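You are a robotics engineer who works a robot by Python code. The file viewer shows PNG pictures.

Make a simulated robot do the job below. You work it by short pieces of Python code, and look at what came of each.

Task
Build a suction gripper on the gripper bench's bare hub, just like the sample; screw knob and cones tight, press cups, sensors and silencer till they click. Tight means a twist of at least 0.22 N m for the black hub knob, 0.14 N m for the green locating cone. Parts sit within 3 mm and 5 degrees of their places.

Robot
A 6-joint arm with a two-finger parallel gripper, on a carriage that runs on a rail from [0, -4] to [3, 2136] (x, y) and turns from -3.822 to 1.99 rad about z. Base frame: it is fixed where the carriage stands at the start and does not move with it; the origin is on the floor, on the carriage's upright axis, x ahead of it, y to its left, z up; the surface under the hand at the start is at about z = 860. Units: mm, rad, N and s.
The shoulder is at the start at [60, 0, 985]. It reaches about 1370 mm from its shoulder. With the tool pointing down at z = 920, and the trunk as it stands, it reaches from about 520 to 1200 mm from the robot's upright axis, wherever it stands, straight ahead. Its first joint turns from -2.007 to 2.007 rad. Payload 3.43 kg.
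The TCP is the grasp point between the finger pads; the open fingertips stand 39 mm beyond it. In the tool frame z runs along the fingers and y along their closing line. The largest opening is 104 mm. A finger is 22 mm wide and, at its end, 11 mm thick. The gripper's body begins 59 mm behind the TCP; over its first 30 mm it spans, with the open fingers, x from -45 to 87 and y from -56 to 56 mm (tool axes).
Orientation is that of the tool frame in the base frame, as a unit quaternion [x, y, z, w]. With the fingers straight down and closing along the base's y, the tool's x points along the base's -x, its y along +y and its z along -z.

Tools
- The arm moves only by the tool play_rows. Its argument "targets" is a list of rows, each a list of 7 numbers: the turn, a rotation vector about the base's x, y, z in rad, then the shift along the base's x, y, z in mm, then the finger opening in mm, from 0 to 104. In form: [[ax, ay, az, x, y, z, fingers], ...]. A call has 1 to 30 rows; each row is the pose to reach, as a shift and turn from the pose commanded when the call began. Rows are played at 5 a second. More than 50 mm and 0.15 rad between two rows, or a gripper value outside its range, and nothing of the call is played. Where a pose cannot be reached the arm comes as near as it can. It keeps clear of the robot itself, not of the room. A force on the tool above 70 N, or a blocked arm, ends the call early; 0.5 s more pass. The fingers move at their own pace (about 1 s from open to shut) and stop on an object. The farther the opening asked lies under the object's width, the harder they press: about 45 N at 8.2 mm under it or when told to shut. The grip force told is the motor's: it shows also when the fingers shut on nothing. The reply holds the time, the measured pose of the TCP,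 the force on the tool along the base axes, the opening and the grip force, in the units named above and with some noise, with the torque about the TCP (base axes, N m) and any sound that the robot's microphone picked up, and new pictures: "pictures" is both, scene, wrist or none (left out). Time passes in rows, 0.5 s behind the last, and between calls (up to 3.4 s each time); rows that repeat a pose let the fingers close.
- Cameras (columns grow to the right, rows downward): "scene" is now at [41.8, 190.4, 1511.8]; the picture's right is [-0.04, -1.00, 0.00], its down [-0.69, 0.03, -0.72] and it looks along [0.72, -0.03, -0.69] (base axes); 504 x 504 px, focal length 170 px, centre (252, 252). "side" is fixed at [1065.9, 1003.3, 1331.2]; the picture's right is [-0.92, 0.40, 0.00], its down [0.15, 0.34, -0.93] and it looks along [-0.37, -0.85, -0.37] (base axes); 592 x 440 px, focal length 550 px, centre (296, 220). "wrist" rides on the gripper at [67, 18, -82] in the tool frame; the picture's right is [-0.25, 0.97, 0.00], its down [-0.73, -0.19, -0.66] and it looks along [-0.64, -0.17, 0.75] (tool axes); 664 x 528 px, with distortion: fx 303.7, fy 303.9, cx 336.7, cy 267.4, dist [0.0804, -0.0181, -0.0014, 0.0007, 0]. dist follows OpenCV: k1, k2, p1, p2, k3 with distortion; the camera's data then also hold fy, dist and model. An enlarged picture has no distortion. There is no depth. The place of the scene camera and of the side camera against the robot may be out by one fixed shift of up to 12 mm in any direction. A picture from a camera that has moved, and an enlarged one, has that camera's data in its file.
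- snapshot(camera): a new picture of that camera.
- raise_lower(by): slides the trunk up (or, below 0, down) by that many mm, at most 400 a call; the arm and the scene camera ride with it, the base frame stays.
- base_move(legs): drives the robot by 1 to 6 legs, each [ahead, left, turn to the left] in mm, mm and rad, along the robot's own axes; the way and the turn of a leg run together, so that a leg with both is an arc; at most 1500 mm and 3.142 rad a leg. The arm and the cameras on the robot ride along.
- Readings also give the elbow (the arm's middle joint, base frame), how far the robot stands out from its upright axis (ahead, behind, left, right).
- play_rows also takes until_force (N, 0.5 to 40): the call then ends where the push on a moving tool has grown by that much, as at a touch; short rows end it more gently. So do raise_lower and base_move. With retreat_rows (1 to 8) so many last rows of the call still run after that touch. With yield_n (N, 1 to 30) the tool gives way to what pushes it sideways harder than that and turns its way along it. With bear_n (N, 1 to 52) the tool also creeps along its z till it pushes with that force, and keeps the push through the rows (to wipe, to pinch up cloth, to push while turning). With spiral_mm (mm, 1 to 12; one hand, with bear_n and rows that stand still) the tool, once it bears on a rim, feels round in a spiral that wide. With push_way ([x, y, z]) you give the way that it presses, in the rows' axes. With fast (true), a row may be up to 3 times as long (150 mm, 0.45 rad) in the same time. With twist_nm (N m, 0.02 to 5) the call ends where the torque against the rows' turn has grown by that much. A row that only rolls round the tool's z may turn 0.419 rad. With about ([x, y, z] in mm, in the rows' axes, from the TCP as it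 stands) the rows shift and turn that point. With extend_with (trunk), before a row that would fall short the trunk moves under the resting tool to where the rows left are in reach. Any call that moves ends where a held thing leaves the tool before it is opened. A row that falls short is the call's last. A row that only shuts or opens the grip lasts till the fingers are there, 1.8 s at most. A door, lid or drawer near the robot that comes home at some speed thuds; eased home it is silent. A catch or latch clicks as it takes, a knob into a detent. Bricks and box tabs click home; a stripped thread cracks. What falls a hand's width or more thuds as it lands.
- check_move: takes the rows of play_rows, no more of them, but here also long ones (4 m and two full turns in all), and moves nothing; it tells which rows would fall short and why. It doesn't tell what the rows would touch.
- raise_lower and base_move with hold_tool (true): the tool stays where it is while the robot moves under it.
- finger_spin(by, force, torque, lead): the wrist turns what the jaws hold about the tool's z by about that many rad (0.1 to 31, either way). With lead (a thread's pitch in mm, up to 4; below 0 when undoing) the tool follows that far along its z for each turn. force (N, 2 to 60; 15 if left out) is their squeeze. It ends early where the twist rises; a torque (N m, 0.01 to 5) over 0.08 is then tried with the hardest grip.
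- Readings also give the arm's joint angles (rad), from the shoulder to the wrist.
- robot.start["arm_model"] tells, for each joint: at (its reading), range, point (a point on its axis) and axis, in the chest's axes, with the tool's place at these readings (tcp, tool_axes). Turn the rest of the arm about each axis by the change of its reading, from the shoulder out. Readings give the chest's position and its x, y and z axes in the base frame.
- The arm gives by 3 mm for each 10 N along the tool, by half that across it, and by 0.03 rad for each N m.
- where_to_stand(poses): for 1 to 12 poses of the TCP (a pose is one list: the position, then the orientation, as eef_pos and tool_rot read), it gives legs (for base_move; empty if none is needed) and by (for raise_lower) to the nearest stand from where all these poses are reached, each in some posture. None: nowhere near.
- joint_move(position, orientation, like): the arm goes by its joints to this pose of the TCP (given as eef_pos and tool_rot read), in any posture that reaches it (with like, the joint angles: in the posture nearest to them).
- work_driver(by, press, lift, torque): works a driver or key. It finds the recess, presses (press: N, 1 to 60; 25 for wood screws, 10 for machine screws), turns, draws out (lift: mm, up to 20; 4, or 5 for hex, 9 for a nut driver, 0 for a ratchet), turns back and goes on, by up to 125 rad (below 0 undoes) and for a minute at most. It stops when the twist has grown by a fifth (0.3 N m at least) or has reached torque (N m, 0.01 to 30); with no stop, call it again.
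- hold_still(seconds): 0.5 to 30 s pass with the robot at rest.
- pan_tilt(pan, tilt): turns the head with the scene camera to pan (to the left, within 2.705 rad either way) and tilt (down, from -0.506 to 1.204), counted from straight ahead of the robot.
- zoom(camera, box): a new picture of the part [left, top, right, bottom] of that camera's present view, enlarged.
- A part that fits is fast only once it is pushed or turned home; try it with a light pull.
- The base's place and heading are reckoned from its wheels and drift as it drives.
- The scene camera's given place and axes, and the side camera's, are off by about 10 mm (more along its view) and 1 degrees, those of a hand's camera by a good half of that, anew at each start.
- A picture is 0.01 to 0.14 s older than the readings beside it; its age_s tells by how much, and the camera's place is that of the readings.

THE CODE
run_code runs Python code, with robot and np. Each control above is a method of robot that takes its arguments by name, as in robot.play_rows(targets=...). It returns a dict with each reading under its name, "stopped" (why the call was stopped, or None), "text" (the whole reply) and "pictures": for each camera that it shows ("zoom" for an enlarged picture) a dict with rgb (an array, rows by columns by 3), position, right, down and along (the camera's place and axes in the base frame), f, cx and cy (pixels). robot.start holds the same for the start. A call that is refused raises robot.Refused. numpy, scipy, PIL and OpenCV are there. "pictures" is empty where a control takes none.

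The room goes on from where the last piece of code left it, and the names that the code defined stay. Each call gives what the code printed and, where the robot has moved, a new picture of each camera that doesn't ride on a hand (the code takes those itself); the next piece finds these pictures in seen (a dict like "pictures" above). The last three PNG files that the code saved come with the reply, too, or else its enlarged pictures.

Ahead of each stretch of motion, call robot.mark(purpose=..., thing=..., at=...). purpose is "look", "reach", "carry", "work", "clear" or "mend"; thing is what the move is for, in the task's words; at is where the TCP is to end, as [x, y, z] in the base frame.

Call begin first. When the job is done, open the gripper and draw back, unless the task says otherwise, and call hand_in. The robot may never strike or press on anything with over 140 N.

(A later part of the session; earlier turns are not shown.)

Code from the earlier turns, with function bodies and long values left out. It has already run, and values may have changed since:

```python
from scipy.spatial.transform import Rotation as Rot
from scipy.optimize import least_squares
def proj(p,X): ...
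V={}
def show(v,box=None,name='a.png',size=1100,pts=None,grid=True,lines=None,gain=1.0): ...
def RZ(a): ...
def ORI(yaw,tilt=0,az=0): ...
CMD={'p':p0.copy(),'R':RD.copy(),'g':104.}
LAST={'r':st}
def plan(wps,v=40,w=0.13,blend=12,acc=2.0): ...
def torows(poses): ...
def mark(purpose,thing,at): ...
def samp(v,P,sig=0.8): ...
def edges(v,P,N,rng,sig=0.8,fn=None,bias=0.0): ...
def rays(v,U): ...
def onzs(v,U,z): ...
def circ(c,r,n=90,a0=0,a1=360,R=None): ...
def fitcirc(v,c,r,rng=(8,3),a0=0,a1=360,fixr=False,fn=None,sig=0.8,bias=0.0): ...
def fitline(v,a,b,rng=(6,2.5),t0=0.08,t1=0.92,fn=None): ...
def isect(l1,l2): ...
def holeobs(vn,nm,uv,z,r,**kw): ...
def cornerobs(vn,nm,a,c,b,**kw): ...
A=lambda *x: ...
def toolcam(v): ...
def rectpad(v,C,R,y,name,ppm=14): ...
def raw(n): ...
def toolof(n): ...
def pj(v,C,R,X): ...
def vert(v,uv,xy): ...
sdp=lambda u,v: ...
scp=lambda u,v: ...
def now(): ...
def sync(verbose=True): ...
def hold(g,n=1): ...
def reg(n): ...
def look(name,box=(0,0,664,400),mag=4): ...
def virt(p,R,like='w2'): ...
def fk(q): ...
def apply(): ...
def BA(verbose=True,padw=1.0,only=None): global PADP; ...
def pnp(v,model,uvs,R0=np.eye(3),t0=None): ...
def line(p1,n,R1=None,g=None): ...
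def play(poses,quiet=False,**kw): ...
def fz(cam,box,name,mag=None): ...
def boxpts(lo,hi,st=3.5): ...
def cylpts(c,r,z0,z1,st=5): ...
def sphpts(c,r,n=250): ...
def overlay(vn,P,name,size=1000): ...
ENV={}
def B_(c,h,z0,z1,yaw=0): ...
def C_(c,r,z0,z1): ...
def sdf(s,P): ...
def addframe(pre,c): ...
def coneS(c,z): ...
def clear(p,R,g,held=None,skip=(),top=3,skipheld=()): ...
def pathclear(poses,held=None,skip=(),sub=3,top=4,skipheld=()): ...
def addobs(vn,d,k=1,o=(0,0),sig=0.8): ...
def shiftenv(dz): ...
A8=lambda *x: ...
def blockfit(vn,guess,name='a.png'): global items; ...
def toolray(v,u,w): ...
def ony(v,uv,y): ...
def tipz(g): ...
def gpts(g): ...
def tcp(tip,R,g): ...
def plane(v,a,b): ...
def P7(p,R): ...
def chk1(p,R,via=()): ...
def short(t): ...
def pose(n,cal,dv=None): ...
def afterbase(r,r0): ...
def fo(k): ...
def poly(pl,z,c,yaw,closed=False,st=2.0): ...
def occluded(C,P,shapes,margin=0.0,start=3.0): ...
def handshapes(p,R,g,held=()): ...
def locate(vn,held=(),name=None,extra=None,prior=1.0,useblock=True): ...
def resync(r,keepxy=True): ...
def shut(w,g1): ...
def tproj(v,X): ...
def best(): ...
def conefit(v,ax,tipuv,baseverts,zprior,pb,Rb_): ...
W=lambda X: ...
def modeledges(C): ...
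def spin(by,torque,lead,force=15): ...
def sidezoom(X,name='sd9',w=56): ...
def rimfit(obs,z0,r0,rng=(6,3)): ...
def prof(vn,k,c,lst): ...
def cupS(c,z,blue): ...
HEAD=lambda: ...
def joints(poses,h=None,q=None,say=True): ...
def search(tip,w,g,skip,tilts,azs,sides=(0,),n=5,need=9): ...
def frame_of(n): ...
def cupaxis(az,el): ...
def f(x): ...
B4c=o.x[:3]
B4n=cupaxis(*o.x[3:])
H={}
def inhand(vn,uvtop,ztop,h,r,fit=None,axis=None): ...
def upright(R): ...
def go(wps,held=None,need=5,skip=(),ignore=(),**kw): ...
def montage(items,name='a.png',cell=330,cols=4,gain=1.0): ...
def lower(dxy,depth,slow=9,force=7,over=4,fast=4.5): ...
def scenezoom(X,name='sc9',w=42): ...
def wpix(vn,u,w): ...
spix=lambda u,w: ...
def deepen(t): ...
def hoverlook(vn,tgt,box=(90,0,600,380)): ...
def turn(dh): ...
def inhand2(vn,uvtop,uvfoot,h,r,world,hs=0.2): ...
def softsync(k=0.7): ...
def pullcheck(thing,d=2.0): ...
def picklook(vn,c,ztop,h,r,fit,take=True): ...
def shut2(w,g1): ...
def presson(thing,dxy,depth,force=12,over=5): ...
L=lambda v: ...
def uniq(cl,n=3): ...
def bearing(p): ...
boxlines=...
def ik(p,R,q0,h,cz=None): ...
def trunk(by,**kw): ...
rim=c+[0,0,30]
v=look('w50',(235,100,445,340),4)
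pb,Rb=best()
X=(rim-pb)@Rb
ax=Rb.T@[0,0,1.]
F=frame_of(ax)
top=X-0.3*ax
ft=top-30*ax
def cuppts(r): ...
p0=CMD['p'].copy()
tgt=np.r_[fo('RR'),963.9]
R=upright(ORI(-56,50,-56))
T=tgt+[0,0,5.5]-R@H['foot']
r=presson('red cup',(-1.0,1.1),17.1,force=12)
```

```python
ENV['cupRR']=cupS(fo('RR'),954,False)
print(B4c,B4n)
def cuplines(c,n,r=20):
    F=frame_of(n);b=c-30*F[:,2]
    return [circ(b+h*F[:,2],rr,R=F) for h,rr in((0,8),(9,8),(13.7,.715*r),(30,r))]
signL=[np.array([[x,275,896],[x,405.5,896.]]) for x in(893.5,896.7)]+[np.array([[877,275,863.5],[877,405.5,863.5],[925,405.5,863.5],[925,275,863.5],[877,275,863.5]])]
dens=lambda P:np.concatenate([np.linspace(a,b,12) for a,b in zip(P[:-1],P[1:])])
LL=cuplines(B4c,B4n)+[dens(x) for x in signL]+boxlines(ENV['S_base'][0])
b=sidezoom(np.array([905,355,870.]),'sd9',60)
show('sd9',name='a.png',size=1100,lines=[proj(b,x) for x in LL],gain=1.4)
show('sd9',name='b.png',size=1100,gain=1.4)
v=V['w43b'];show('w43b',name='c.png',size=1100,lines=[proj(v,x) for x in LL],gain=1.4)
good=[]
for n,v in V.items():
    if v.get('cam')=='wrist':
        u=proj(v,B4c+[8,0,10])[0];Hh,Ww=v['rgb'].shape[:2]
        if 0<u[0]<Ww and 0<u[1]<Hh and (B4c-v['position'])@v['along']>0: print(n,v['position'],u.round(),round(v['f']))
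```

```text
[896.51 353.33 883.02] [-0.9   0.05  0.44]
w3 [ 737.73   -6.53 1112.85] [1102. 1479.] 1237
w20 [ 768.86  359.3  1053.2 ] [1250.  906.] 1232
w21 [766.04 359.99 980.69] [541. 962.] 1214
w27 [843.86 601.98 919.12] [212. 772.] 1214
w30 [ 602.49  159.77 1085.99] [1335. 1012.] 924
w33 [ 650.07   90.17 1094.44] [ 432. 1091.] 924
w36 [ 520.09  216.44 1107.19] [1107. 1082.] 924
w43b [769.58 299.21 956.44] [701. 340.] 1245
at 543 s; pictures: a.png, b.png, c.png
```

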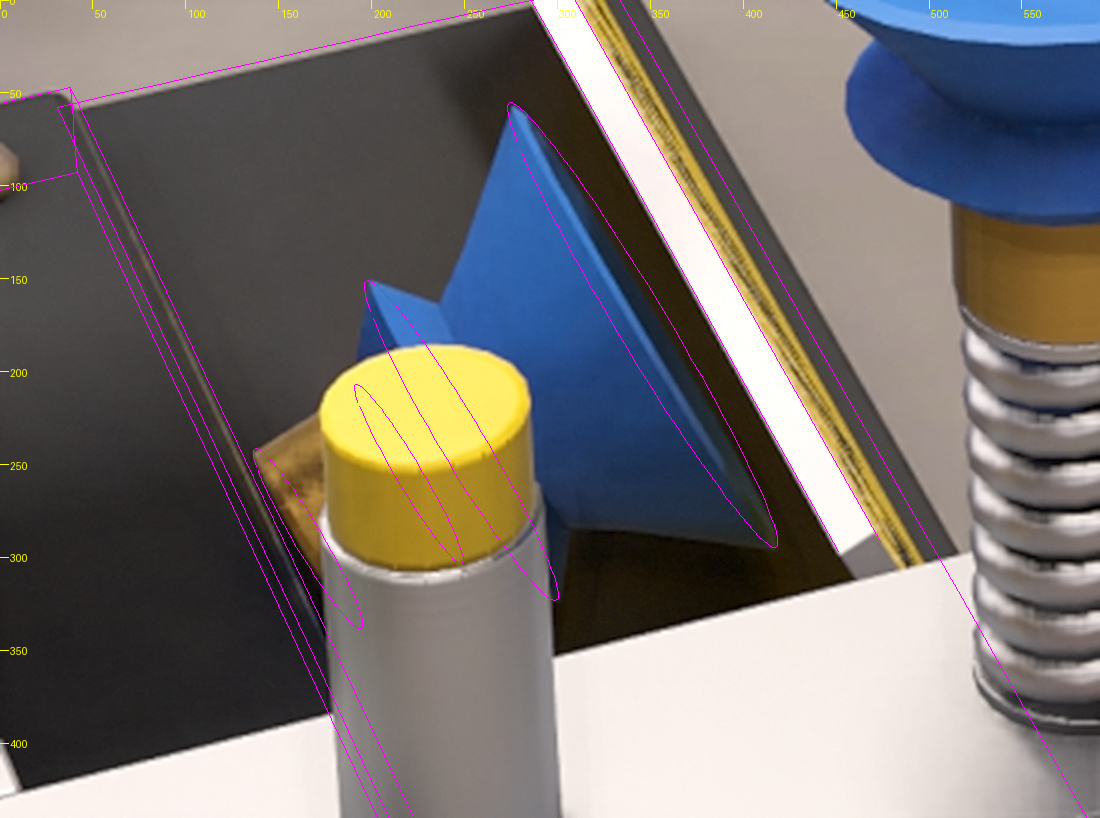

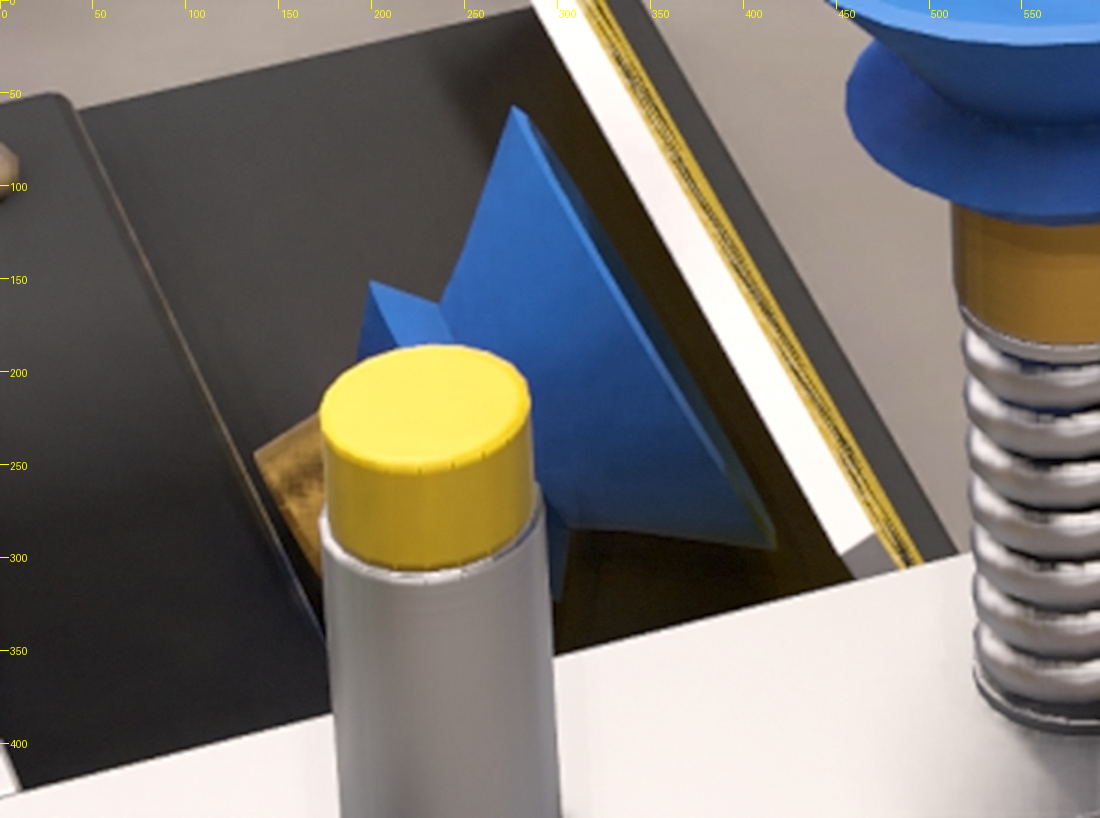

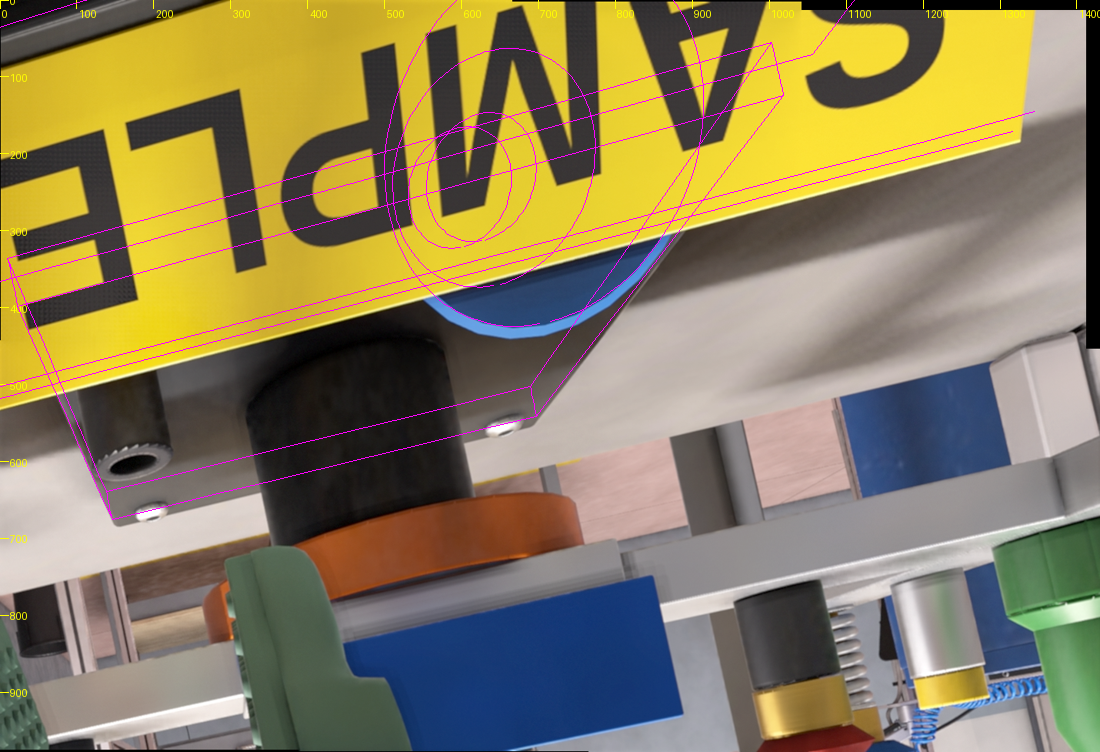

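```python
def signbox(x0=882.6,x1=895.1,z1=896.6,th=3.3):
    a=np.array([x0,340.3,863.5]);b=np.array([x1,340.3,z1]);u=(b-a)/np.linalg.norm(b-a)
    return ('b',(a+b)/2,np.array([th/2,65.2,np.linalg.norm(b-a)/2]),np.c_[np.cross([0,1.,0],u),[0,1.,0],u])
LL=cuplines(B4c,B4n)+boxlines(signbox())+boxlines(ENV['sign'][2])+boxlines(ENV['S_block'][0])
for n,f,w in(('w27','a.png',330),('w21','b.png',520)):
    v=V[n];u=proj(v,B4c+[0,0,10])[0];show(n,[u[0]-w,u[1]-w*.7,u[0]+w,u[1]+w*.7],name=f,size=1100,lines=[proj(v,x) for x in LL],gain=1.4)
b=sidezoom(np.array([900,345,880.]),'sd8',120);show('sd8',name='c.png',size=1100,lines=[proj(b,x) for x in LL],gain=1.4)
```

```text
at 543 s; pictures: a.png, b.png, c.png
```

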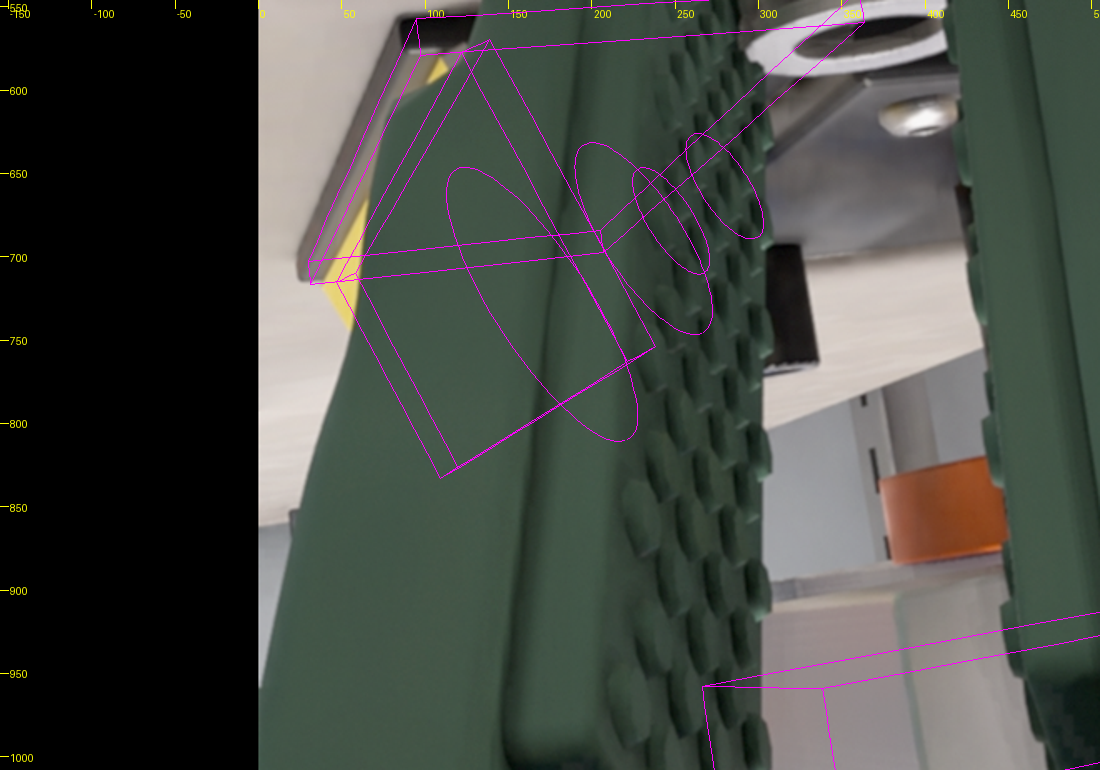

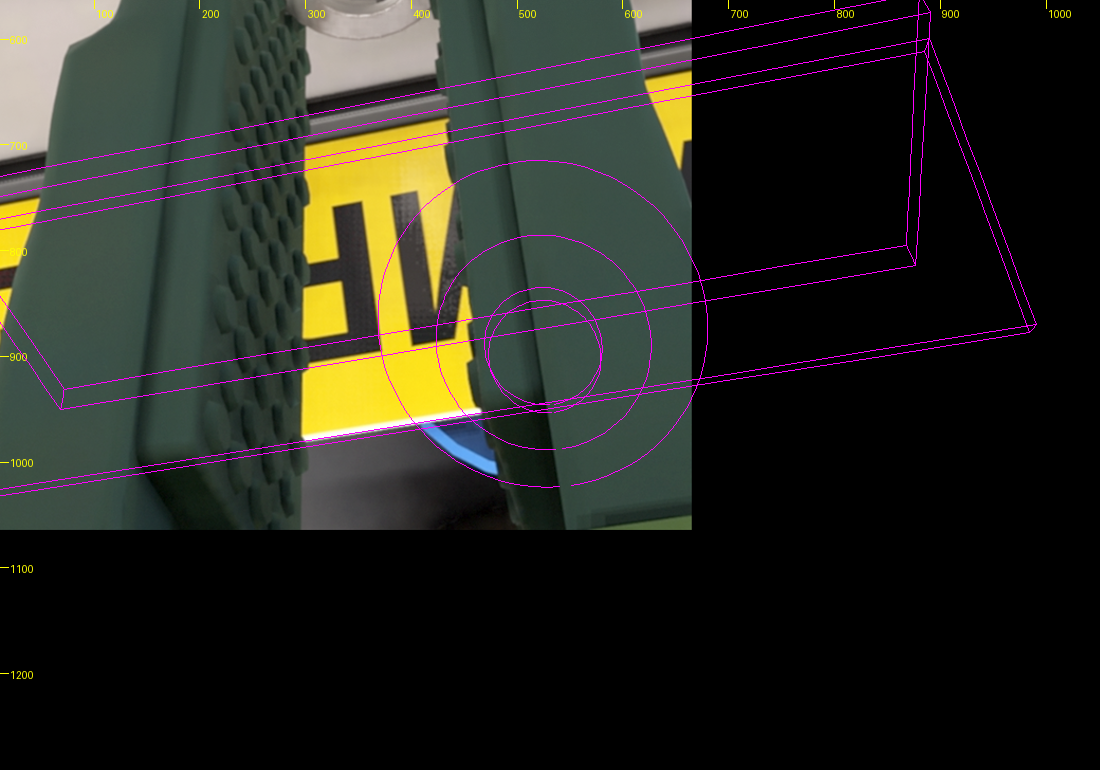

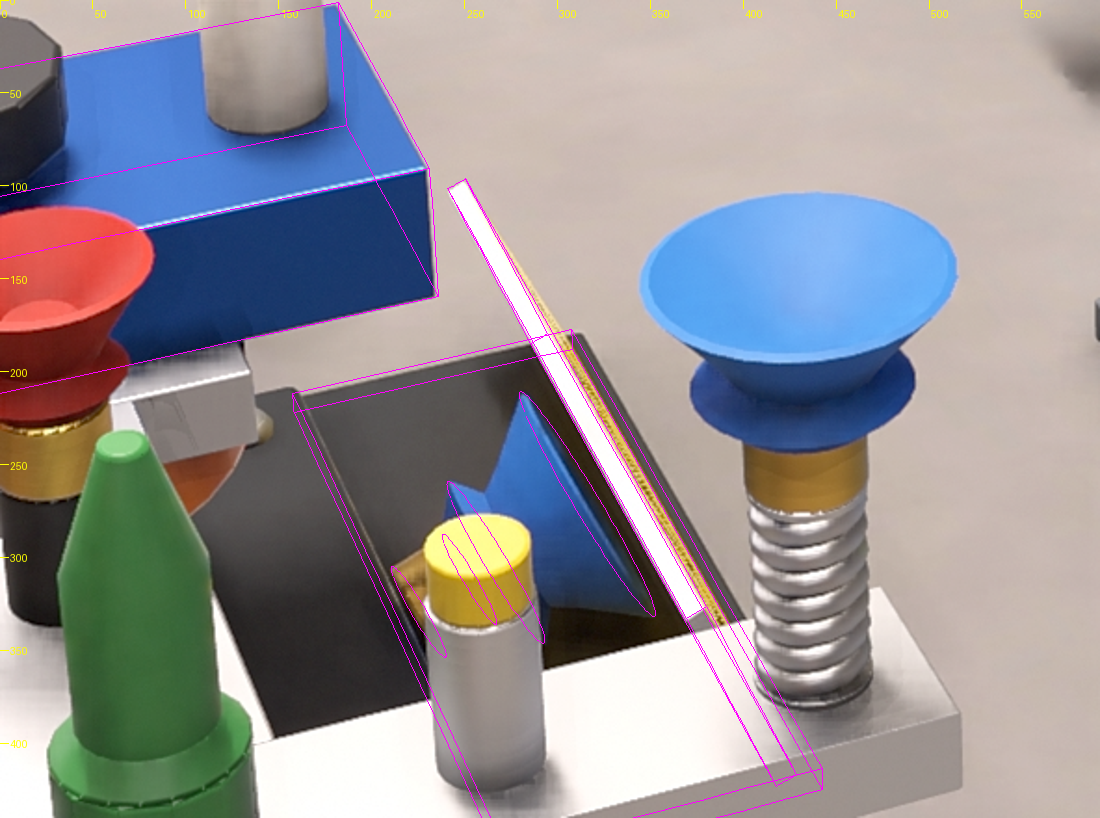

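```python
ENV['sign']=[signbox(x0=880.8,z1=896.9),B_((900,340.3),(25,65.2),860.2,863.4)]
NEAR={k:ENV[k] for k in ENV if k.startswith('S_') and k not in('S_stemA','S_cupA','S_cupC','S_stemC','S_s2x')}
NEAR['sign']=ENV['sign']
def edgepts(s,step=1.5):
    if s[0]=='b':
        out=[]
        for L in boxlines(s):
            n=max(2,int(np.linalg.norm(L[-1]-L[0])/step));out.append(np.linspace(L[0],L[-1],n))
        return np.concatenate(out)
    return np.concatenate([circ(s[1]+[0,0,dz],s[2],max(12,int(6.28*s[2]/step))) for dz in np.linspace(-s[3],s[3],2 if s[3]<8 else 5)])
OP=[];ON=[]
for k,ss in NEAR.items():
    P=np.concatenate([edgepts(s) for s in ss]);P=P[(P[:,0]<965)];OP.append(P);ON+=[k]*len(P)
OP=np.concatenate(OP);ON=np.array(ON);print(len(OP))
def bx(lo,hi): lo=np.array(lo,float);hi=np.array(hi,float);return ('b',(lo+hi)/2,(hi-lo)/2,np.eye(3))
def gboxes(g):
    t=tipz(g);return {'tip':[bx((-11,s*g/2 if s>0 else -g/2-11,t-27),(11,g/2+11 if s>0 else -g/2,t)) for s in(1,-1)],'fing':[bx((-11,g/2 if s>0 else -g/2-17,t-89),(11,g/2+17 if s>0 else -g/2,t-27)) for s in(1,-1)],'body':[bx((-24,-56,-115),(24,56,-59))],'box':[bx((-45,-22,-110),(-24,22,-66))],'wrist':[('c',np.array([0,0,-195.]),60,80)]}
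def fine(p,R,g,held=None,skip=()):
    out=[];Q=(OP-p)@R
    for k,bs in gboxes(g).items():
        d=np.min([sdf(b,Q) for b in bs],0);i=d.argmin();out.append((round(d[i],2),k,str(ON[i])))
    t=tipz(g);tp=np.array([[x,s*y,t] for x in(-11,0,11) for y in(g/2,g/2+11) for s in(1,-1)])@R.T+p
    out.append((round(min(sdf(s,tp).min() for s in (ENV['S_base'][0],ENV['sign'][1],ENV['sign'][0])),2),'tip','floor'))
    if held is not None:
        W=held@R.T+p
        for k,s in(('signplate',ENV['sign'][0]),('foot',ENV['sign'][1]),('S_base',ENV['S_base'][0]),('S_block',ENV['S_block'][0])):
            if k not in skip: out.append((round(sdf(s,W).min(),2),'held',k))
    return sorted(out)
n4=B4n/np.linalg.norm(B4n);Bb=B4c-16.3*n4
def grasp4(al,be,e,d,g=28):
    y=np.cross([0,0,1.],-n4);y/=np.linalg.norm(y);y=Rot.from_rotvec(n4*np.radians(be)).as_matrix()@y
    t=np.cross(n4,y);t*=np.sign(t[2]);a=np.radians(al);z=-(np.cos(a)*n4+np.sin(a)*t);R=np.c_[np.cross(y,z),y,z]
    return Bb-R@[11-e,0,tipz(g)-d],R
for al in(46,49,52,55):
    for be in (0,8,12,16,20):
        e={46:2.0,49:2.9,52:3.8,55:4.6}[al];T,R=grasp4(al,be,e,4)
        print(al,be,(-R[:,2]).round(2),fine(T,R,28)[:3],'| open',fine(T-2.8*R[:,2],R,44)[:2])
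```

```text
3661
46 0 [-0.31  0.02  0.95] [(np.float64(-5.27), 'box', 'S_block'), (np.float64(3.85), 'fing', 'sign'), (np.float64(4.21), 'tip', 'sign')] | open [(np.float64(-3.11), 'box', 'S_block'), (np.float64(3.43), 'fing', 'sign')]
46 8 [-0.31  0.12  0.94] [(np.float64(-3.35), 'box', 'S_block'), (np.float64(4.26), 'fing', 'sign'), (np.float64(4.26), 'tip', 'S_base')] | open [(np.float64(-1.85), 'box', 'S_block'), (np.float64(2.91), 'tip', 'S_base')]
46 12 [-0.31  0.17  0.94] [(np.float64(0.85), 'box', 'S_block'), (np.float64(2.68), 'fing', 'sign'), (np.float64(2.95), 'tip', 'S_base')] | open [(np.float64(1.24), 'tip', 'S_base'), (np.float64(1.6), 'tip', 'floor')]
46 16 [-0.31  0.22  0.93] [(np.float64(1.01), 'fing', 'sign'), (np.float64(1.65), 'tip', 'S_base'), (np.float64(2.01), 'tip', 'floor')] | open [(np.float64(-0.4), 'tip', 'S_base'), (np.float64(-0.34), 'tip', 'floor')]
46 20 [-0.31  0.26  0.91] [(np.float64(-0.45), 'fing', 'sign'), (np.float64(0.39), 'tip', 'S_base'), (np.float64(0.6), 'tip', 'floor')] | open [(np.float64(-1.86), 'fing', 'sign'), (np.float64(-1.62), 'tip', 'S_base')]
49 0 [-0.26  0.01  0.97] [(np.float64(-7.69), 'box', 'S_block'), (np.float64(4.16), 'fing', 'sign'), (np.float64(4.17), 'body', 'S_block')] | open [(np.float64(-7.42), 'box', 'S_block'), (np.float64(3.74), 'fing', 'sign')]
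49 8 [-0.26  0.12  0.96] [(np.float64(-5.33), 'box', 'S_block'), (np.float64(3.11), 'body', 'S_block'), (np.float64(3.64), 'tip', 'S_base')] | open [(np.float64(-3.9), 'box', 'S_block'), (np.float64(2.27), 'tip', 'S_base')]
49 12 [-0.26  0.17  0.95] [(np.float64(0.75), 'box', 'S_block'), (np.float64(2.27), 'tip', 'S_base'), (np.float64(2.91), 'fing', 'S_block')] | open [(np.float64(0.51), 'tip', 'S_base'), (np.float64(0.75), 'box', 'S_block')]
49 16 [-0.26  0.22  0.94] [(np.float64(0.89), 'tip', 'S_base'), (np.float64(1.74), 'fing', 'sign'), (np.float64(1.84), 'tip', 'floor')] | open [(np.float64(-0.87), 'tip', 'S_base'), (np.float64(-0.52), 'tip', 'floor')]
49 20 [-0.26  0.27  0.92] [(np.float64(-0.34), 'tip', 'S_base'), (np.float64(0.1), 'fing', 'sign'), (np.float64(0.26), 'tip', 'floor')] | open [(np.float64(-2.57), 'tip', 'floor'), (np.float64(-2.36), 'tip', 'S_base')]
52 0 [-0.21  0.01  0.98] [(np.float64(-10.26), 'box', 'S_block'), (np.float64(2.5), 'fing', 'S_block'), (np.float64(2.75), 'body', 'S_block')] | open [(np.float64(-10.26), 'box', 'S_block'), (np.float64(4.02), 'fing', 'sign')]
52 8 [-0.2   0.12  0.97] [(np.float64(-6.29), 'box', 'S_block'), (np.float64(1.64), 'body', 'S_block'), (np.float64(2.34), 'fing', 'S_block')] | open [(np.float64(-5.11), 'box', 'S_block'), (np.float64(1.61), 'tip', 'S_base')]
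52 12 [-0.21  0.18  0.96] [(np.float64(0.56), 'box', 'S_block'), (np.float64(1.26), 'fing', 'S_block'), (np.float64(1.53), 'body', 'S_block')] | open [(np.float64(-0.07), 'tip', 'S_base'), (np.float64(0.54), 'tip', 'floor')]
52 16 [-0.21  0.23  0.95] [(np.float64(0.17), 'tip', 'S_base'), (np.float64(0.25), 'fing', 'S_block'), (np.float64(0.78), 'tip', 'floor')] | open [(np.float64(-1.68), 'tip', 'S_base'), (np.float64(-1.59), 'tip', 'floor')]
52 20 [-0.21  0.28  0.94] [(np.float64(-0.87), 'tip', 'floor'), (np.float64(-0.83), 'tip', 'S_base'), (np.float64(-0.42), 'fing', 'S_block')] | open [(np.float64(-2.08), 'tip', 'S_base'), (np.float64(-1.81), 'tip', 'floor')]
55 0 [-0.16  0.01  0.99] [(np.float64(-10.1), 'box', 'S_block'), (np.float64(0.39), 'fing', 'S_block'), (np.float64(0.98), 'body', 'S_block')] | open [(np.float64(-10.1), 'box', 'S_block'), (np.float64(0.98), 'body', 'S_block')]
55 8 [-0.15  0.12  0.98] [(np.float64(-6.29), 'box', 'S_block'), (np.float64(-0.39), 'body', 'S_block'), (np.float64(0.41), 'fing', 'S_block')] | open [(np.float64(-6.29), 'box', 'S_block'), (np.float64(0.24), 'fing', 'S_block')]
55 12 [-0.15  0.18  0.97] [(np.float64(-0.75), 'body', 'S_block'), (np.float64(-0.65), 'box', 'S_block'), (np.float64(-0.61), 'fing', 'S_block')] | open [(np.float64(-1.09), 'fing', 'S_block'), (np.float64(-0.71), 'tip', 'S_base')]
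55 16 [-0.16  0.24  0.96] [(np.float64(-1.7), 'body', 'S_block'), (np.float64(-1.41), 'fing', 'S_block'), (np.float64(-0.31), 'tip', 'S_base')] | open [(np.float64(-2.19), 'fing', 'S_block'), (np.float64(-2.02), 'tip', 'floor')]
55 20 [-0.16  0.29  0.94] [(np.float64(-3.24), 'body', 'S_block'), (np.float64(-2.0), 'fing', 'S_block'), (np.float64(-1.68), 'tip', 'floor')] | open [(np.float64(-3.07), 'fing', 'S_block'), (np.float64(-2.39), 'body', 'S_block')]
at 543 s; pictures: none, as the robot has not moved
```

```python
f1=lambda o:[(float(a),b,c_) for a,b,c_ in o]
Tg,Rg=grasp4(37.5,0,-1.5,6.5);print(Tg,Rg)
hp=(cuppts(20)@frame_of(n4).T+(B4c-30*n4)-Tg)@Rg
for dd in(0,10,25,40,60):print('back',dd,f1(fine(Tg-dd*Rg[:,2],Rg,42)[:3]))
up=np.array([0.42,0,0.9])
for dy in(0,-20,-40,-60,-80,-100,-110):
    p=Tg+3*up+[0,dy,0];print('slide',dy,f1(fine(p,Rg,28,hp)[:5]),clear(p,Rg,28,skip=('blue4','sign','S_base'),top=2))
p0=CMD['p'].copy();z=CMD['R'][:,2];pre=Tg-42*Rg[:,2];pre2=Tg-110*Rg[:,2]
wps=[(p0-22*z+[0,0,10],None,42,20),(p0-30*z+[8,10,36],ORI(-54,48,-54),42,30),([745,170,1048],ORI(-30,36,-42),42),(pre2+[-22,-25,32],ORI(-6,27,-8),42),(pre2,Rg,42,30),(pre,Rg,42,18)]
g0=CMD['g'];CMD['g']=42
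ps=plan(wps);print(len(ps),pathclear(ps,top=8));Q=joints(ps);CMD['g']=g0
print(robot.check_move(targets=torows(ps+[(Tg,Rg,42),(Tg+[0,-110,3],Rg,42)]))['text'])
```

```text
[914.59 352.29 896.94] [[-0.89  0.06  0.45]
 [ 0.05  1.   -0.03]
 [-0.45  0.   -0.89]]
back 0 [(2.59, 'tip', 'S_base'), (3.46, 'fing', 'sign'), (4.02, 'box', 'S_block')]
back 10 [(3.76, 'tip', 'sign'), (5.26, 'fing', 'sign'), (8.22, 'box', 'S_block')]
back 25 [(3.76, 'tip', 'sign'), (8.68, 'tip', 'floor'), (11.76, 'fing', 'S_block')]
back 40 [(7.27, 'tip', 'floor'), (7.3, 'tip', 'sign'), (14.67, 'fing', 'S_block')]
back 60 [(12.05, 'tip', 'S_block'), (23.15, 'fing', 'S_block'), (24.44, 'tip', 'floor')]
slide 0 [(1.58, 'held', 'S_base'), (1.98, 'held', 'foot'), (2.81, 'box', 'S_block'), (3.76, 'held', 'signplate'), (6.17, 'fing', 'sign')] [(2.5, 'box', 'S_block'), (8.2, 'fing', 'S_block')]
slide -20 [(1.58, 'held', 'S_base'), (1.86, 'box', 'S_block'), (1.98, 'held', 'foot'), (3.76, 'held', 'signplate'), (6.17, 'fing', 'sign')] [(1.4, 'box', 'S_block'), (7.3, 'fing', 'S_block')]
slide -40 [(1.58, 'held', 'S_base'), (1.98, 'held', 'foot'), (3.01, 'box', 'S_block'), (3.76, 'held', 'signplate'), (6.18, 'fing', 'sign')] [(2.6, 'box', 'S_block'), (7.3, 'fing', 'S_block')]
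slide -60 [(1.58, 'held', 'S_base'), (1.98, 'held', 'foot'), (3.76, 'held', 'signplate'), (6.81, 'fing', 'sign'), (7.07, 'tip', 'sign')] [(7.3, 'fing', 'S_block'), (10.1, 'body', 'S_block')]
slide -80 [(2.25, 'held', 'S_base'), (2.52, 'held', 'foot'), (4.51, 'held', 'signplate'), (7.42, 'tip', 'S_base'), (8.34, 'tip', 'floor')] [(10.1, 'body', 'S_block'), (12.3, 'fing', 'S_block')]
slide -100 [(2.59, 'fing', 'S_frame'), (6.34, 'box', 'S_cupD'), (6.44, 'held', 'signplate'), (8.12, 'tip', 'S_base'), (8.9, 'tip', 'floor')] [(3.0, 'fing', 'S_frame'), (6.3, 'box', 'S_cupD')]
slide -110 [(-1.08, 'box', 'S_cupD'), (2.05, 'fing', 'S_frame'), (11.94, 'tip', 'sign'), (12.77, 'tip', 'floor'), (12.96, 'body', 'S_cupD')] [(-1.5, 'box', 'S_cupD'), (2.5, 'fing', 'S_frame')]
18 [(3.8, 'fing', 'blue4', 17), (5.8, 'fing', 'cupRR', 0), (8.6, 'fing', 'sign', 17), (11.8, 'fing', 'S_block', 16), (17.4, 'fing', 'stemRR', 0), (19.7, 'fing', 'spcRR', 0), (23.3, 'fing', 'cupD', 0), (24.5, 'fing', 'knob', 0)]
J1 -0.110..0.086 J4max 2.36 J5 -1.62..-0.57 J6 0.36..0.81 J7 0.99..2.71 | step J5 0.13 J7 0.20 | end [-0.09  0.7   0.    1.73 -0.63  0.36  1.04]
every row is in reach
at 543 s; pictures: scene, side
```

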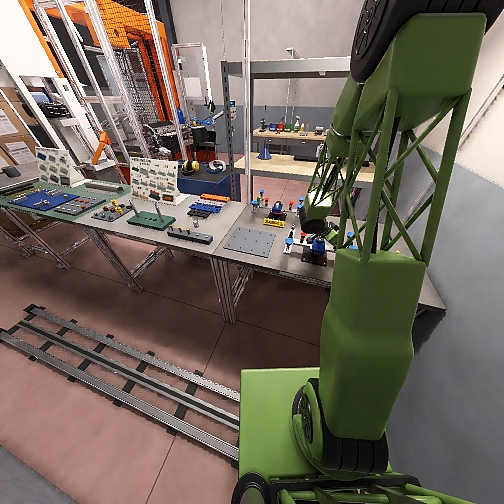

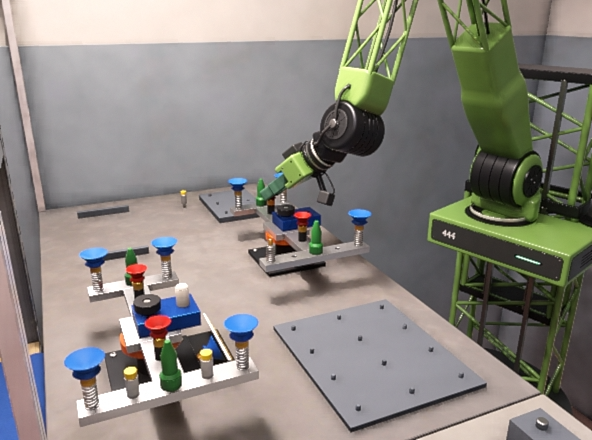

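```python
import time
from scipy.optimize import minimize
def cupdense(r=20):
    prof_=[(0,4),(0,8),(4.5,8),(9,8),(11.4,11.2),(13.7,14.3),(17.5,9.2),(21,12.5),(25,16.2),(29,20),(30,20),(30,16),(30,12),(30,8),(30,4)]
    return np.concatenate([circ([0,0,h],rr,max(10,int(rr*2.4))) for h,rr in prof_])
Tg,Rg=grasp4(37,0,-1.7,6.0)
hp=(cupdense()@frame_of(n4).T+(B4c-30*n4)-Tg)@Rg;bt=(Bb-Tg)@Rg
OPs=OP[(OP[:,1]>300)&(OP[:,2]>866)&(OP[:,0]<958)][::2];print(len(OPs))
GB=sum(gboxes(28).values(),[]);HS=[ENV['sign'][0],ENV['sign'][1],ENV['S_base'][0],ENV['S_block'][0]]
def pose4(x):
    R=Rot.from_rotvec(np.radians(x[3:])).as_matrix()@Rg;return Bb+x[:3]-R@bt,R
def cl4(x):
    p,R=pose4(x);Q=(OPs-p)@R;W=hp@R.T+p
    return np.array([sdf(b,Q).min()-1.0 for b in GB]+[sdf(s,W).min() for s in HS])
def samples(X,m=4):
    X=np.r_[np.zeros((1,6)),X];return np.concatenate([np.linspace(a,b,m+1)[1:] for a,b in zip(X[:-1],X[1:])])
X0=np.array([[3,10,6,0,-4,0],[4,30,9,4,-7,0],[6,50,14,9,-9,0],[12,54,30,10,-12,0],[8,54,46,10,-14,0],[-25,50,62,8,-12,0.]])
def resid(v):
    X=v.reshape(-1,6);S=samples(X,3);C=np.array([cl4(s) for s in S]);cap=np.minimum(7.5,3+np.arange(len(S))*1.2)[:,None]
    d2=np.diff(np.r_[np.zeros((1,6)),X],2,axis=0)
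    return np.r_[np.maximum(0,cap-C).ravel()**1.5,0.04*d2.ravel(),0.03*(X-X0).ravel(),0.1*X[:,5]]
t0=time.time();o=least_squares(resid,X0.ravel(),diff_step=None,x_scale=3,max_nfev=18);print(time.time()-t0,o.cost)
X4=o.x.reshape(-1,6);print(X4.round(1))
for s in samples(X4,3):print(s.round(0),f1(fine(*pose4(s),28,hp)[:4]))
```

```text
930
14.675401210784912 2.4671135804049413
[[  5.5  16.1  13.3   2.4  -9.5   2.2]
 [  8.8  33.7  10.9   7.9 -12.1   0.1]
 [  8.1  51.1  12.7  10.9  -9.9  -1. ]
 [ 10.9  63.1  25.8  16.2 -16.7  -0.4]
 [ 11.2  63.   46.5  14.7 -17.9   0.3]
 [ -0.5  57.4  65.6  11.2 -16.6   0. ]]
[ 2.  5.  4.  1. -3.  1.] [(1.83, 'held', 'S_base'), (3.73, 'held', 'foot'), (4.32, 'held', 'signplate'), (6.39, 'fing', 'sign')]
[ 4. 11.  9.  2. -6.  1.] [(4.16, 'held', 'S_base'), (4.37, 'held', 'signplate'), (7.67, 'held', 'foot'), (9.0, 'fing', 'S_block')]
[ 5. 16. 13.  2. -9.  2.] [(4.89, 'held', 'signplate'), (6.91, 'fing', 'S_block'), (9.14, 'held', 'S_base'), (10.96, 'held', 'foot')]
[  7.  22.  12.   4. -10.   1.] [(6.14, 'held', 'signplate'), (7.46, 'fing', 'S_block'), (8.49, 'held', 'S_base'), (9.92, 'held', 'foot')]
[  8.  28.  12.   6. -11.   1.] [(7.35, 'held', 'signplate'), (7.84, 'held', 'S_base'), (8.07, 'fing', 'S_block'), (8.83, 'held', 'foot')]
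[  9.  34.  11.   8. -12.   0.] [(7.21, 'held', 'S_base'), (7.75, 'held', 'foot'), (8.56, 'held', 'signplate'), (8.77, 'fing', 'S_block')]
[  9.  40.  12.   9. -11.  -0.] [(7.63, 'held', 'S_base'), (8.24, 'held', 'signplate'), (8.59, 'held', 'foot'), (8.83, 'fing', 'S_block')]
[  8.  45.  12.  10. -11.  -1.] [(7.92, 'held', 'signplate'), (8.06, 'held', 'S_base'), (9.29, 'fing', 'S_block'), (9.44, 'held', 'foot')]
[  8.  51.  13.  11. -10.  -1.] [(7.59, 'held', 'signplate'), (8.9, 'held', 'S_base'), (9.86, 'fing', 'sign'), (10.3, 'held', 'foot')]
[  9.  55.  17.  13. -12.  -1.] [(7.39, 'held', 'signplate'), (9.01, 'fing', 'S_block'), (10.46, 'body', 'S_cupB'), (13.09, 'tip', 'sign')]
[ 10.  59.  21.  14. -14.  -1.] [(7.64, 'held', 'signplate'), (8.31, 'fing', 'S_block'), (9.01, 'body', 'S_cupB'), (15.46, 'tip', 'sign')]
[ 11.  63.  26.  16. -17.  -0.] [(8.22, 'held', 'signplate'), (8.69, 'body', 'S_cupB'), (9.07, 'fing', 'S_block'), (17.83, 'tip', 'S_block')]
[ 11.  63.  33.  16. -17.  -0.] [(7.28, 'held', 'signplate'), (8.3, 'fing', 'S_block'), (8.33, 'body', 'S_cupB'), (15.43, 'tip', 'S_block')]
[ 11.  63.  40.  15. -18.   0.] [(7.93, 'held', 'signplate'), (8.51, 'fing', 'S_block'), (9.61, 'body', 'S_cupB'), (14.39, 'tip', 'S_frame')]
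[ 11.  63.  47.  15. -18.   0.] [(8.73, 'fing', 'S_block'), (12.04, 'body', 'S_cupB'), (12.38, 'held', 'signplate'), (14.22, 'tip', 'S_frame')]
[  7.  61.  53.  14. -17.   0.] [(8.36, 'fing', 'S_block'), (14.27, 'tip', 'S_block'), (15.93, 'held', 'signplate'), (17.19, 'body', 'S_cupB')]
[  3.  59.  59.  12. -17.   0.] [(8.96, 'fing', 'S_block'), (13.68, 'tip', 'S_block'), (20.91, 'held', 'signplate'), (22.74, 'body', 'S_cupB')]
[ -1.  57.  66.  11. -17.   0.] [(13.45, 'tip', 'S_block'), (14.46, 'fing', 'S_block'), (26.99, 'held', 'signplate'), (28.58, 'body', 'S_cupB')]
at 543 s; pictures: none, as the robot has not moved
```

```python
def track(poses,q,h,cz):
    Q=[]
    for p,R in poses: q=ik(p,R,q,h,cz);Q.append(q)
    return np.array(Q)
ex=[pose4(s) for s in samples(X4,3)]
for cz in(949,850,750):
    Q=track([(Tg,Rg)]+ex,np.array([-0.09,0.7,0,1.73,-0.63,0.5,1.04]),HEAD(),cz);print(cz,'J5',Q[::3,4].round(2),'J6',Q[::3,5].round(2))
c=np.array([629.3,-43.8,860.2]);out=[]
for tilt in(35,40,45,50):
    res=[]
    for az in range(-100,30,5):
        for zz in(24,28,32):
            R=ORI(az,tilt,az);T=c+[0,0,zz]-R@[0,0,tipz(14)-8]
            cl=uniq(sum([clear(T-d*R[:,2],R,25,skip=('sensN',),top=6) for d in (0,30)],[]),2);res.append((cl[0][0],az,zz,cl[0][1:],cl[1]))
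    print(tilt,sorted(res,reverse=True)[:4])
```

```text
949 J5 [-0.71 -1.44 -1.86 -1.65 -2.58 -2.45 -2.06] J6 [0.33 0.23 0.2  0.15 0.23 0.24 0.22]
850 J5 [-0.5  -0.89 -1.1  -0.8  -1.9  -1.73 -1.29] J6 [0.45 0.29 0.21 0.2  0.13 0.15 0.2 ]
750 J5 [-0.37 -0.58 -0.62 -0.45 -0.77 -0.79 -0.71] J6 [0.61 0.42 0.33 0.34 0.18 0.21 0.3 ]
35 [(-0.6, -60, 24, ('box', 'cupD'), (-0.2, 'fing', 'frame')), (-1.4, -55, 24, ('box', 'cupD'), (-1.0, 'fing', 'frame')), (-1.7, -45, 24, ('box', 'cupD'), (-0.7, 'fing', 'frame')), (-1.7, -50, 24, ('box', 'cupD'), (-0.9, 'fing', 'frame'))]
40 [(1.4, -35, 24, ('fing', 'frame'), (2.9, 'box', 'cupD')), (1.4, -40, 24, ('fing', 'frame'), (3.8, 'box', 'cupD')), (1.3, -30, 24, ('fing', 'frame'), (1.9, 'box', 'cupD')), (1.0, -25, 24, ('box', 'cupD'), (1.2, 'fing', 'frame'))]
45 [(4.4, -30, 24, ('fing', 'frame'), (9.0, 'fing', 'table')), (4.4, -35, 24, ('fing', 'frame'), (9.0, 'fing', 'table')), (4.2, -25, 24, ('fing', 'frame'), (8.8, 'box', 'cupD')), (4.2, -40, 24, ('fing', 'frame'), (7.7, 'body', 'block'))]
50 [(7.5, -30, 24, ('fing', 'frame'), (9.0, 'fing', 'table')), (7.4, -25, 24, ('fing', 'frame'), (9.0, 'fing', 'table')), (7.4, -35, 24, ('fing', 'frame'), (9.0, 'fing', 'table')), (7.2, -20, 24, ('fing', 'frame'), (9.0, 'fing', 'table'))]
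at 543 s; pictures: none, as the robot has not moved
```

```python
mark('clear','red cup',CMD['p']+[0,0,30]);play(hold(42))
p0=CMD['p'].copy();z=CMD['R'][:,2];pre=Tg-45*Rg[:,2];pre2=Tg-130*Rg[:,2]
mark('reach','blue cup',Tg)
r=go([(p0-22*z+[0,0,10],None,42,20),(p0-30*z+[8,10,36],ORI(-54,48,-54),42,30),([745,170,1048],ORI(-30,36,-42),42),(pre2+[-22,-35,22],ORI(-6,27,-8),42),(pre2,Rg,42,30)],need=4)
if r: r=trunk(-250,hold_tool=True);print(r['text'])
```

```text
t 543.6 pos [666.9  15.8 991. ] cmd [667.08  16.54 993.  ] rot err [-0.6  3.7 -0.3] F [-0.1, 0.9, 0.8] T [-0.01, -0.02, 0.02] gap 42.4 grip 0.0 q [0.086, 0.452, 0.0, 2.361, -1.621, 0.806, 2.707]  
   | mean force: [0.01, -0.15, 0.39]
   | joints allow a turn about the tool's z of: [0.175, -5.585]
[(5.8, 'fing', 'cupRR', 0), (17.4, 'fing', 'stemRR', 0), (19.7, 'fing', 'spcRR', 0), (23.3, 'fing', 'cupD', 0), (24.5, 'fing', 'knob', 0), (26.3, 'cam', 'block', 0), (32.8, 'fing', 'block', 1)]
J1 -0.119..0.086 J4max 2.36 J5 -1.62..-0.57 J6 0.43..0.81 J7 0.99..2.71 | step J5 0.14 J7 0.21 | end [-0.12  0.59  0.    1.77 -0.57  0.43  0.99]
t 546.9 pos [ 855.2  354.2 1013.9] cmd [ 855.43  355.7  1013.33] rot err [3.4 0.7 0.8] F [-0.2, -1.0, -0.2] T [0.01, -0.05, 0.01] gap 42.4 grip 0.0 q [-0.117, 0.588, 0.0, 1.768, -0.555, 0.426, 0.974]  
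   | joints allow a turn about the tool's z of: [1.92, -4.014]
trunk moved -249.1
t 551.1 pos [ 855.2  355.1 1014.6] cmd [ 855.43  355.7  1013.33] rot err [4.8 0.6 3.2] F [-0.7, -0.7, 1.1] T [-0.03, -0.04, 0.0] gap 42.4 grip 0.1 q [-0.115, 0.428, 0.0, 1.466, -0.293, 0.85, 0.656]  
time_s: 551.1
eef_pos: [855.2, 355.1, 1014.6]
tool_rot: [0.027, 0.972, -0.004, 0.233]
contact_force: [-0.7, -0.7, 1.1]
torque: [-0.03, -0.04, 0.0]
finger_gap: 42.4
grasp_force: 0.1
joint angles: [-0.115, 0.428, 0.0, 1.466, -0.293, 0.85, 0.656]
elbow: [351.0, 161.9, 1305.6]
trunk travel left (down, up): [-314.0, 676.0]
robot x, y, heading: [-1.6, 4.1, 0.338]
stands out: [956.0, 267.0, 2279.0, 265.0]
chest position: [-0.1, -0.1, 700.1]
chest axes: [[0.9446, 0.3281, 0.0001], [-0.3281, 0.9446, 0.0], [-0.0001, 0.0, 1.0]]
head pan, tilt: [-0.042, 0.763]
at 551 s; pictures: scene, side
```

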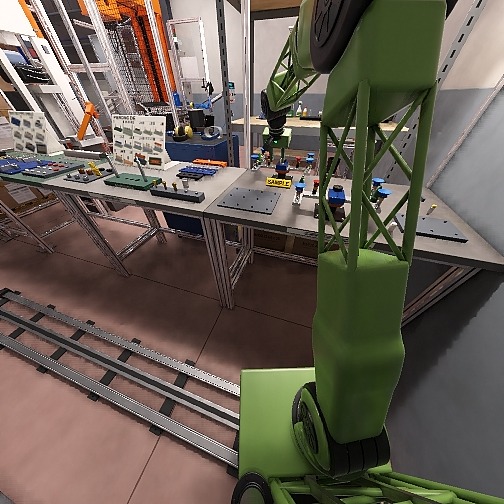

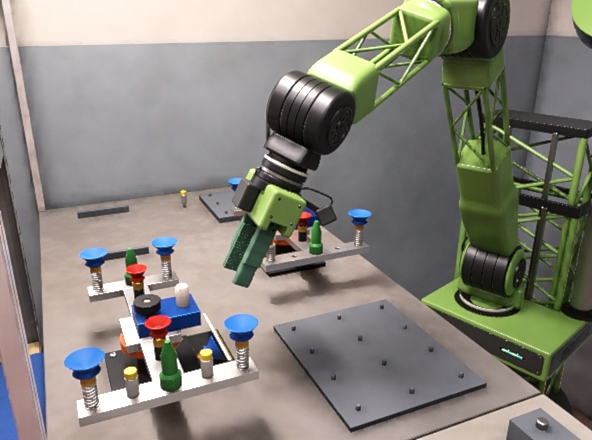

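```python
ENV['blue4']=[('b',B4c-4*n4,np.array([14,14,4.]),frame_of(n4))]
r=go([(pre,Rg,42,22)],need=3)
def sampleview(vn,side=True,cup=True):
    v=look(vn,(130,0,600,470),3)
    LL=(cuplines(B4c,B4n) if cup else [])+boxlines(ENV['sign'][0])+boxlines(ENV['S_block'][0])+[circ([937.8,340.3,955.5],9.3)]
    show(vn,name='a.png',size=1200,lines=[proj(v,x) for x in LL],gain=1.4)
    p,R=best();g=LAST['r']['finger_gap'];G=gboxes(g);FL=[x@R.T+p for b in G['tip']+G['fing']+G['box'] for x in boxlines(b)]
    b=sidezoom(np.array([905,355,905.]),'sd8',110);show('sd8',name='b.png',size=1100,lines=[proj(b,x) for x in FL+(cuplines(B4c,B4n) if cup else [])],gain=1.4);print('best',p,p-CMD['p'])
if r: sampleview('w52')
```

```text
[(11.4, 'fing', 'sign', 5), (12.0, 'fing', 'S_block', 4), (16.3, 'fing', 'blue4', 5), (32.8, 'fing', 'S_frame', 5), (33.3, 'fing', 'S_base', 5), (43.7, 'body', 'S_block', 5)]
J1 -0.118..-0.096 J4max 1.49 J5 -0.32..-0.29 J6 0.74..0.85 J7 0.66..0.68 | step J5 0.01 J7 0.01 | end [-0.1   0.51  0.    1.49 -0.32  0.74  0.68]
t 552.6 pos [893.  351.4 937.1] cmd [893.96 353.48 937.6 ] rot err [3.4 0.7 0.8] F [0.6, 0.5, -0.6] T [0.0, 0.0, 0.01] gap 42.4 grip 0.1 q [-0.094, 0.508, 0.0, 1.497, -0.316, 0.738, 0.677]  
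   | joints allow a turn about the tool's z of: [2.269, -3.665]
w52 tool [892.12 352.55 936.11] -cmd [-1.84 -0.92 -1.48] rot mrad [1.56 3.72 3.42]
best [893.03 352.48 936.94] [-0.93 -1.   -0.66]
at 553 s; pictures: scene, side, a.png, b.png
```

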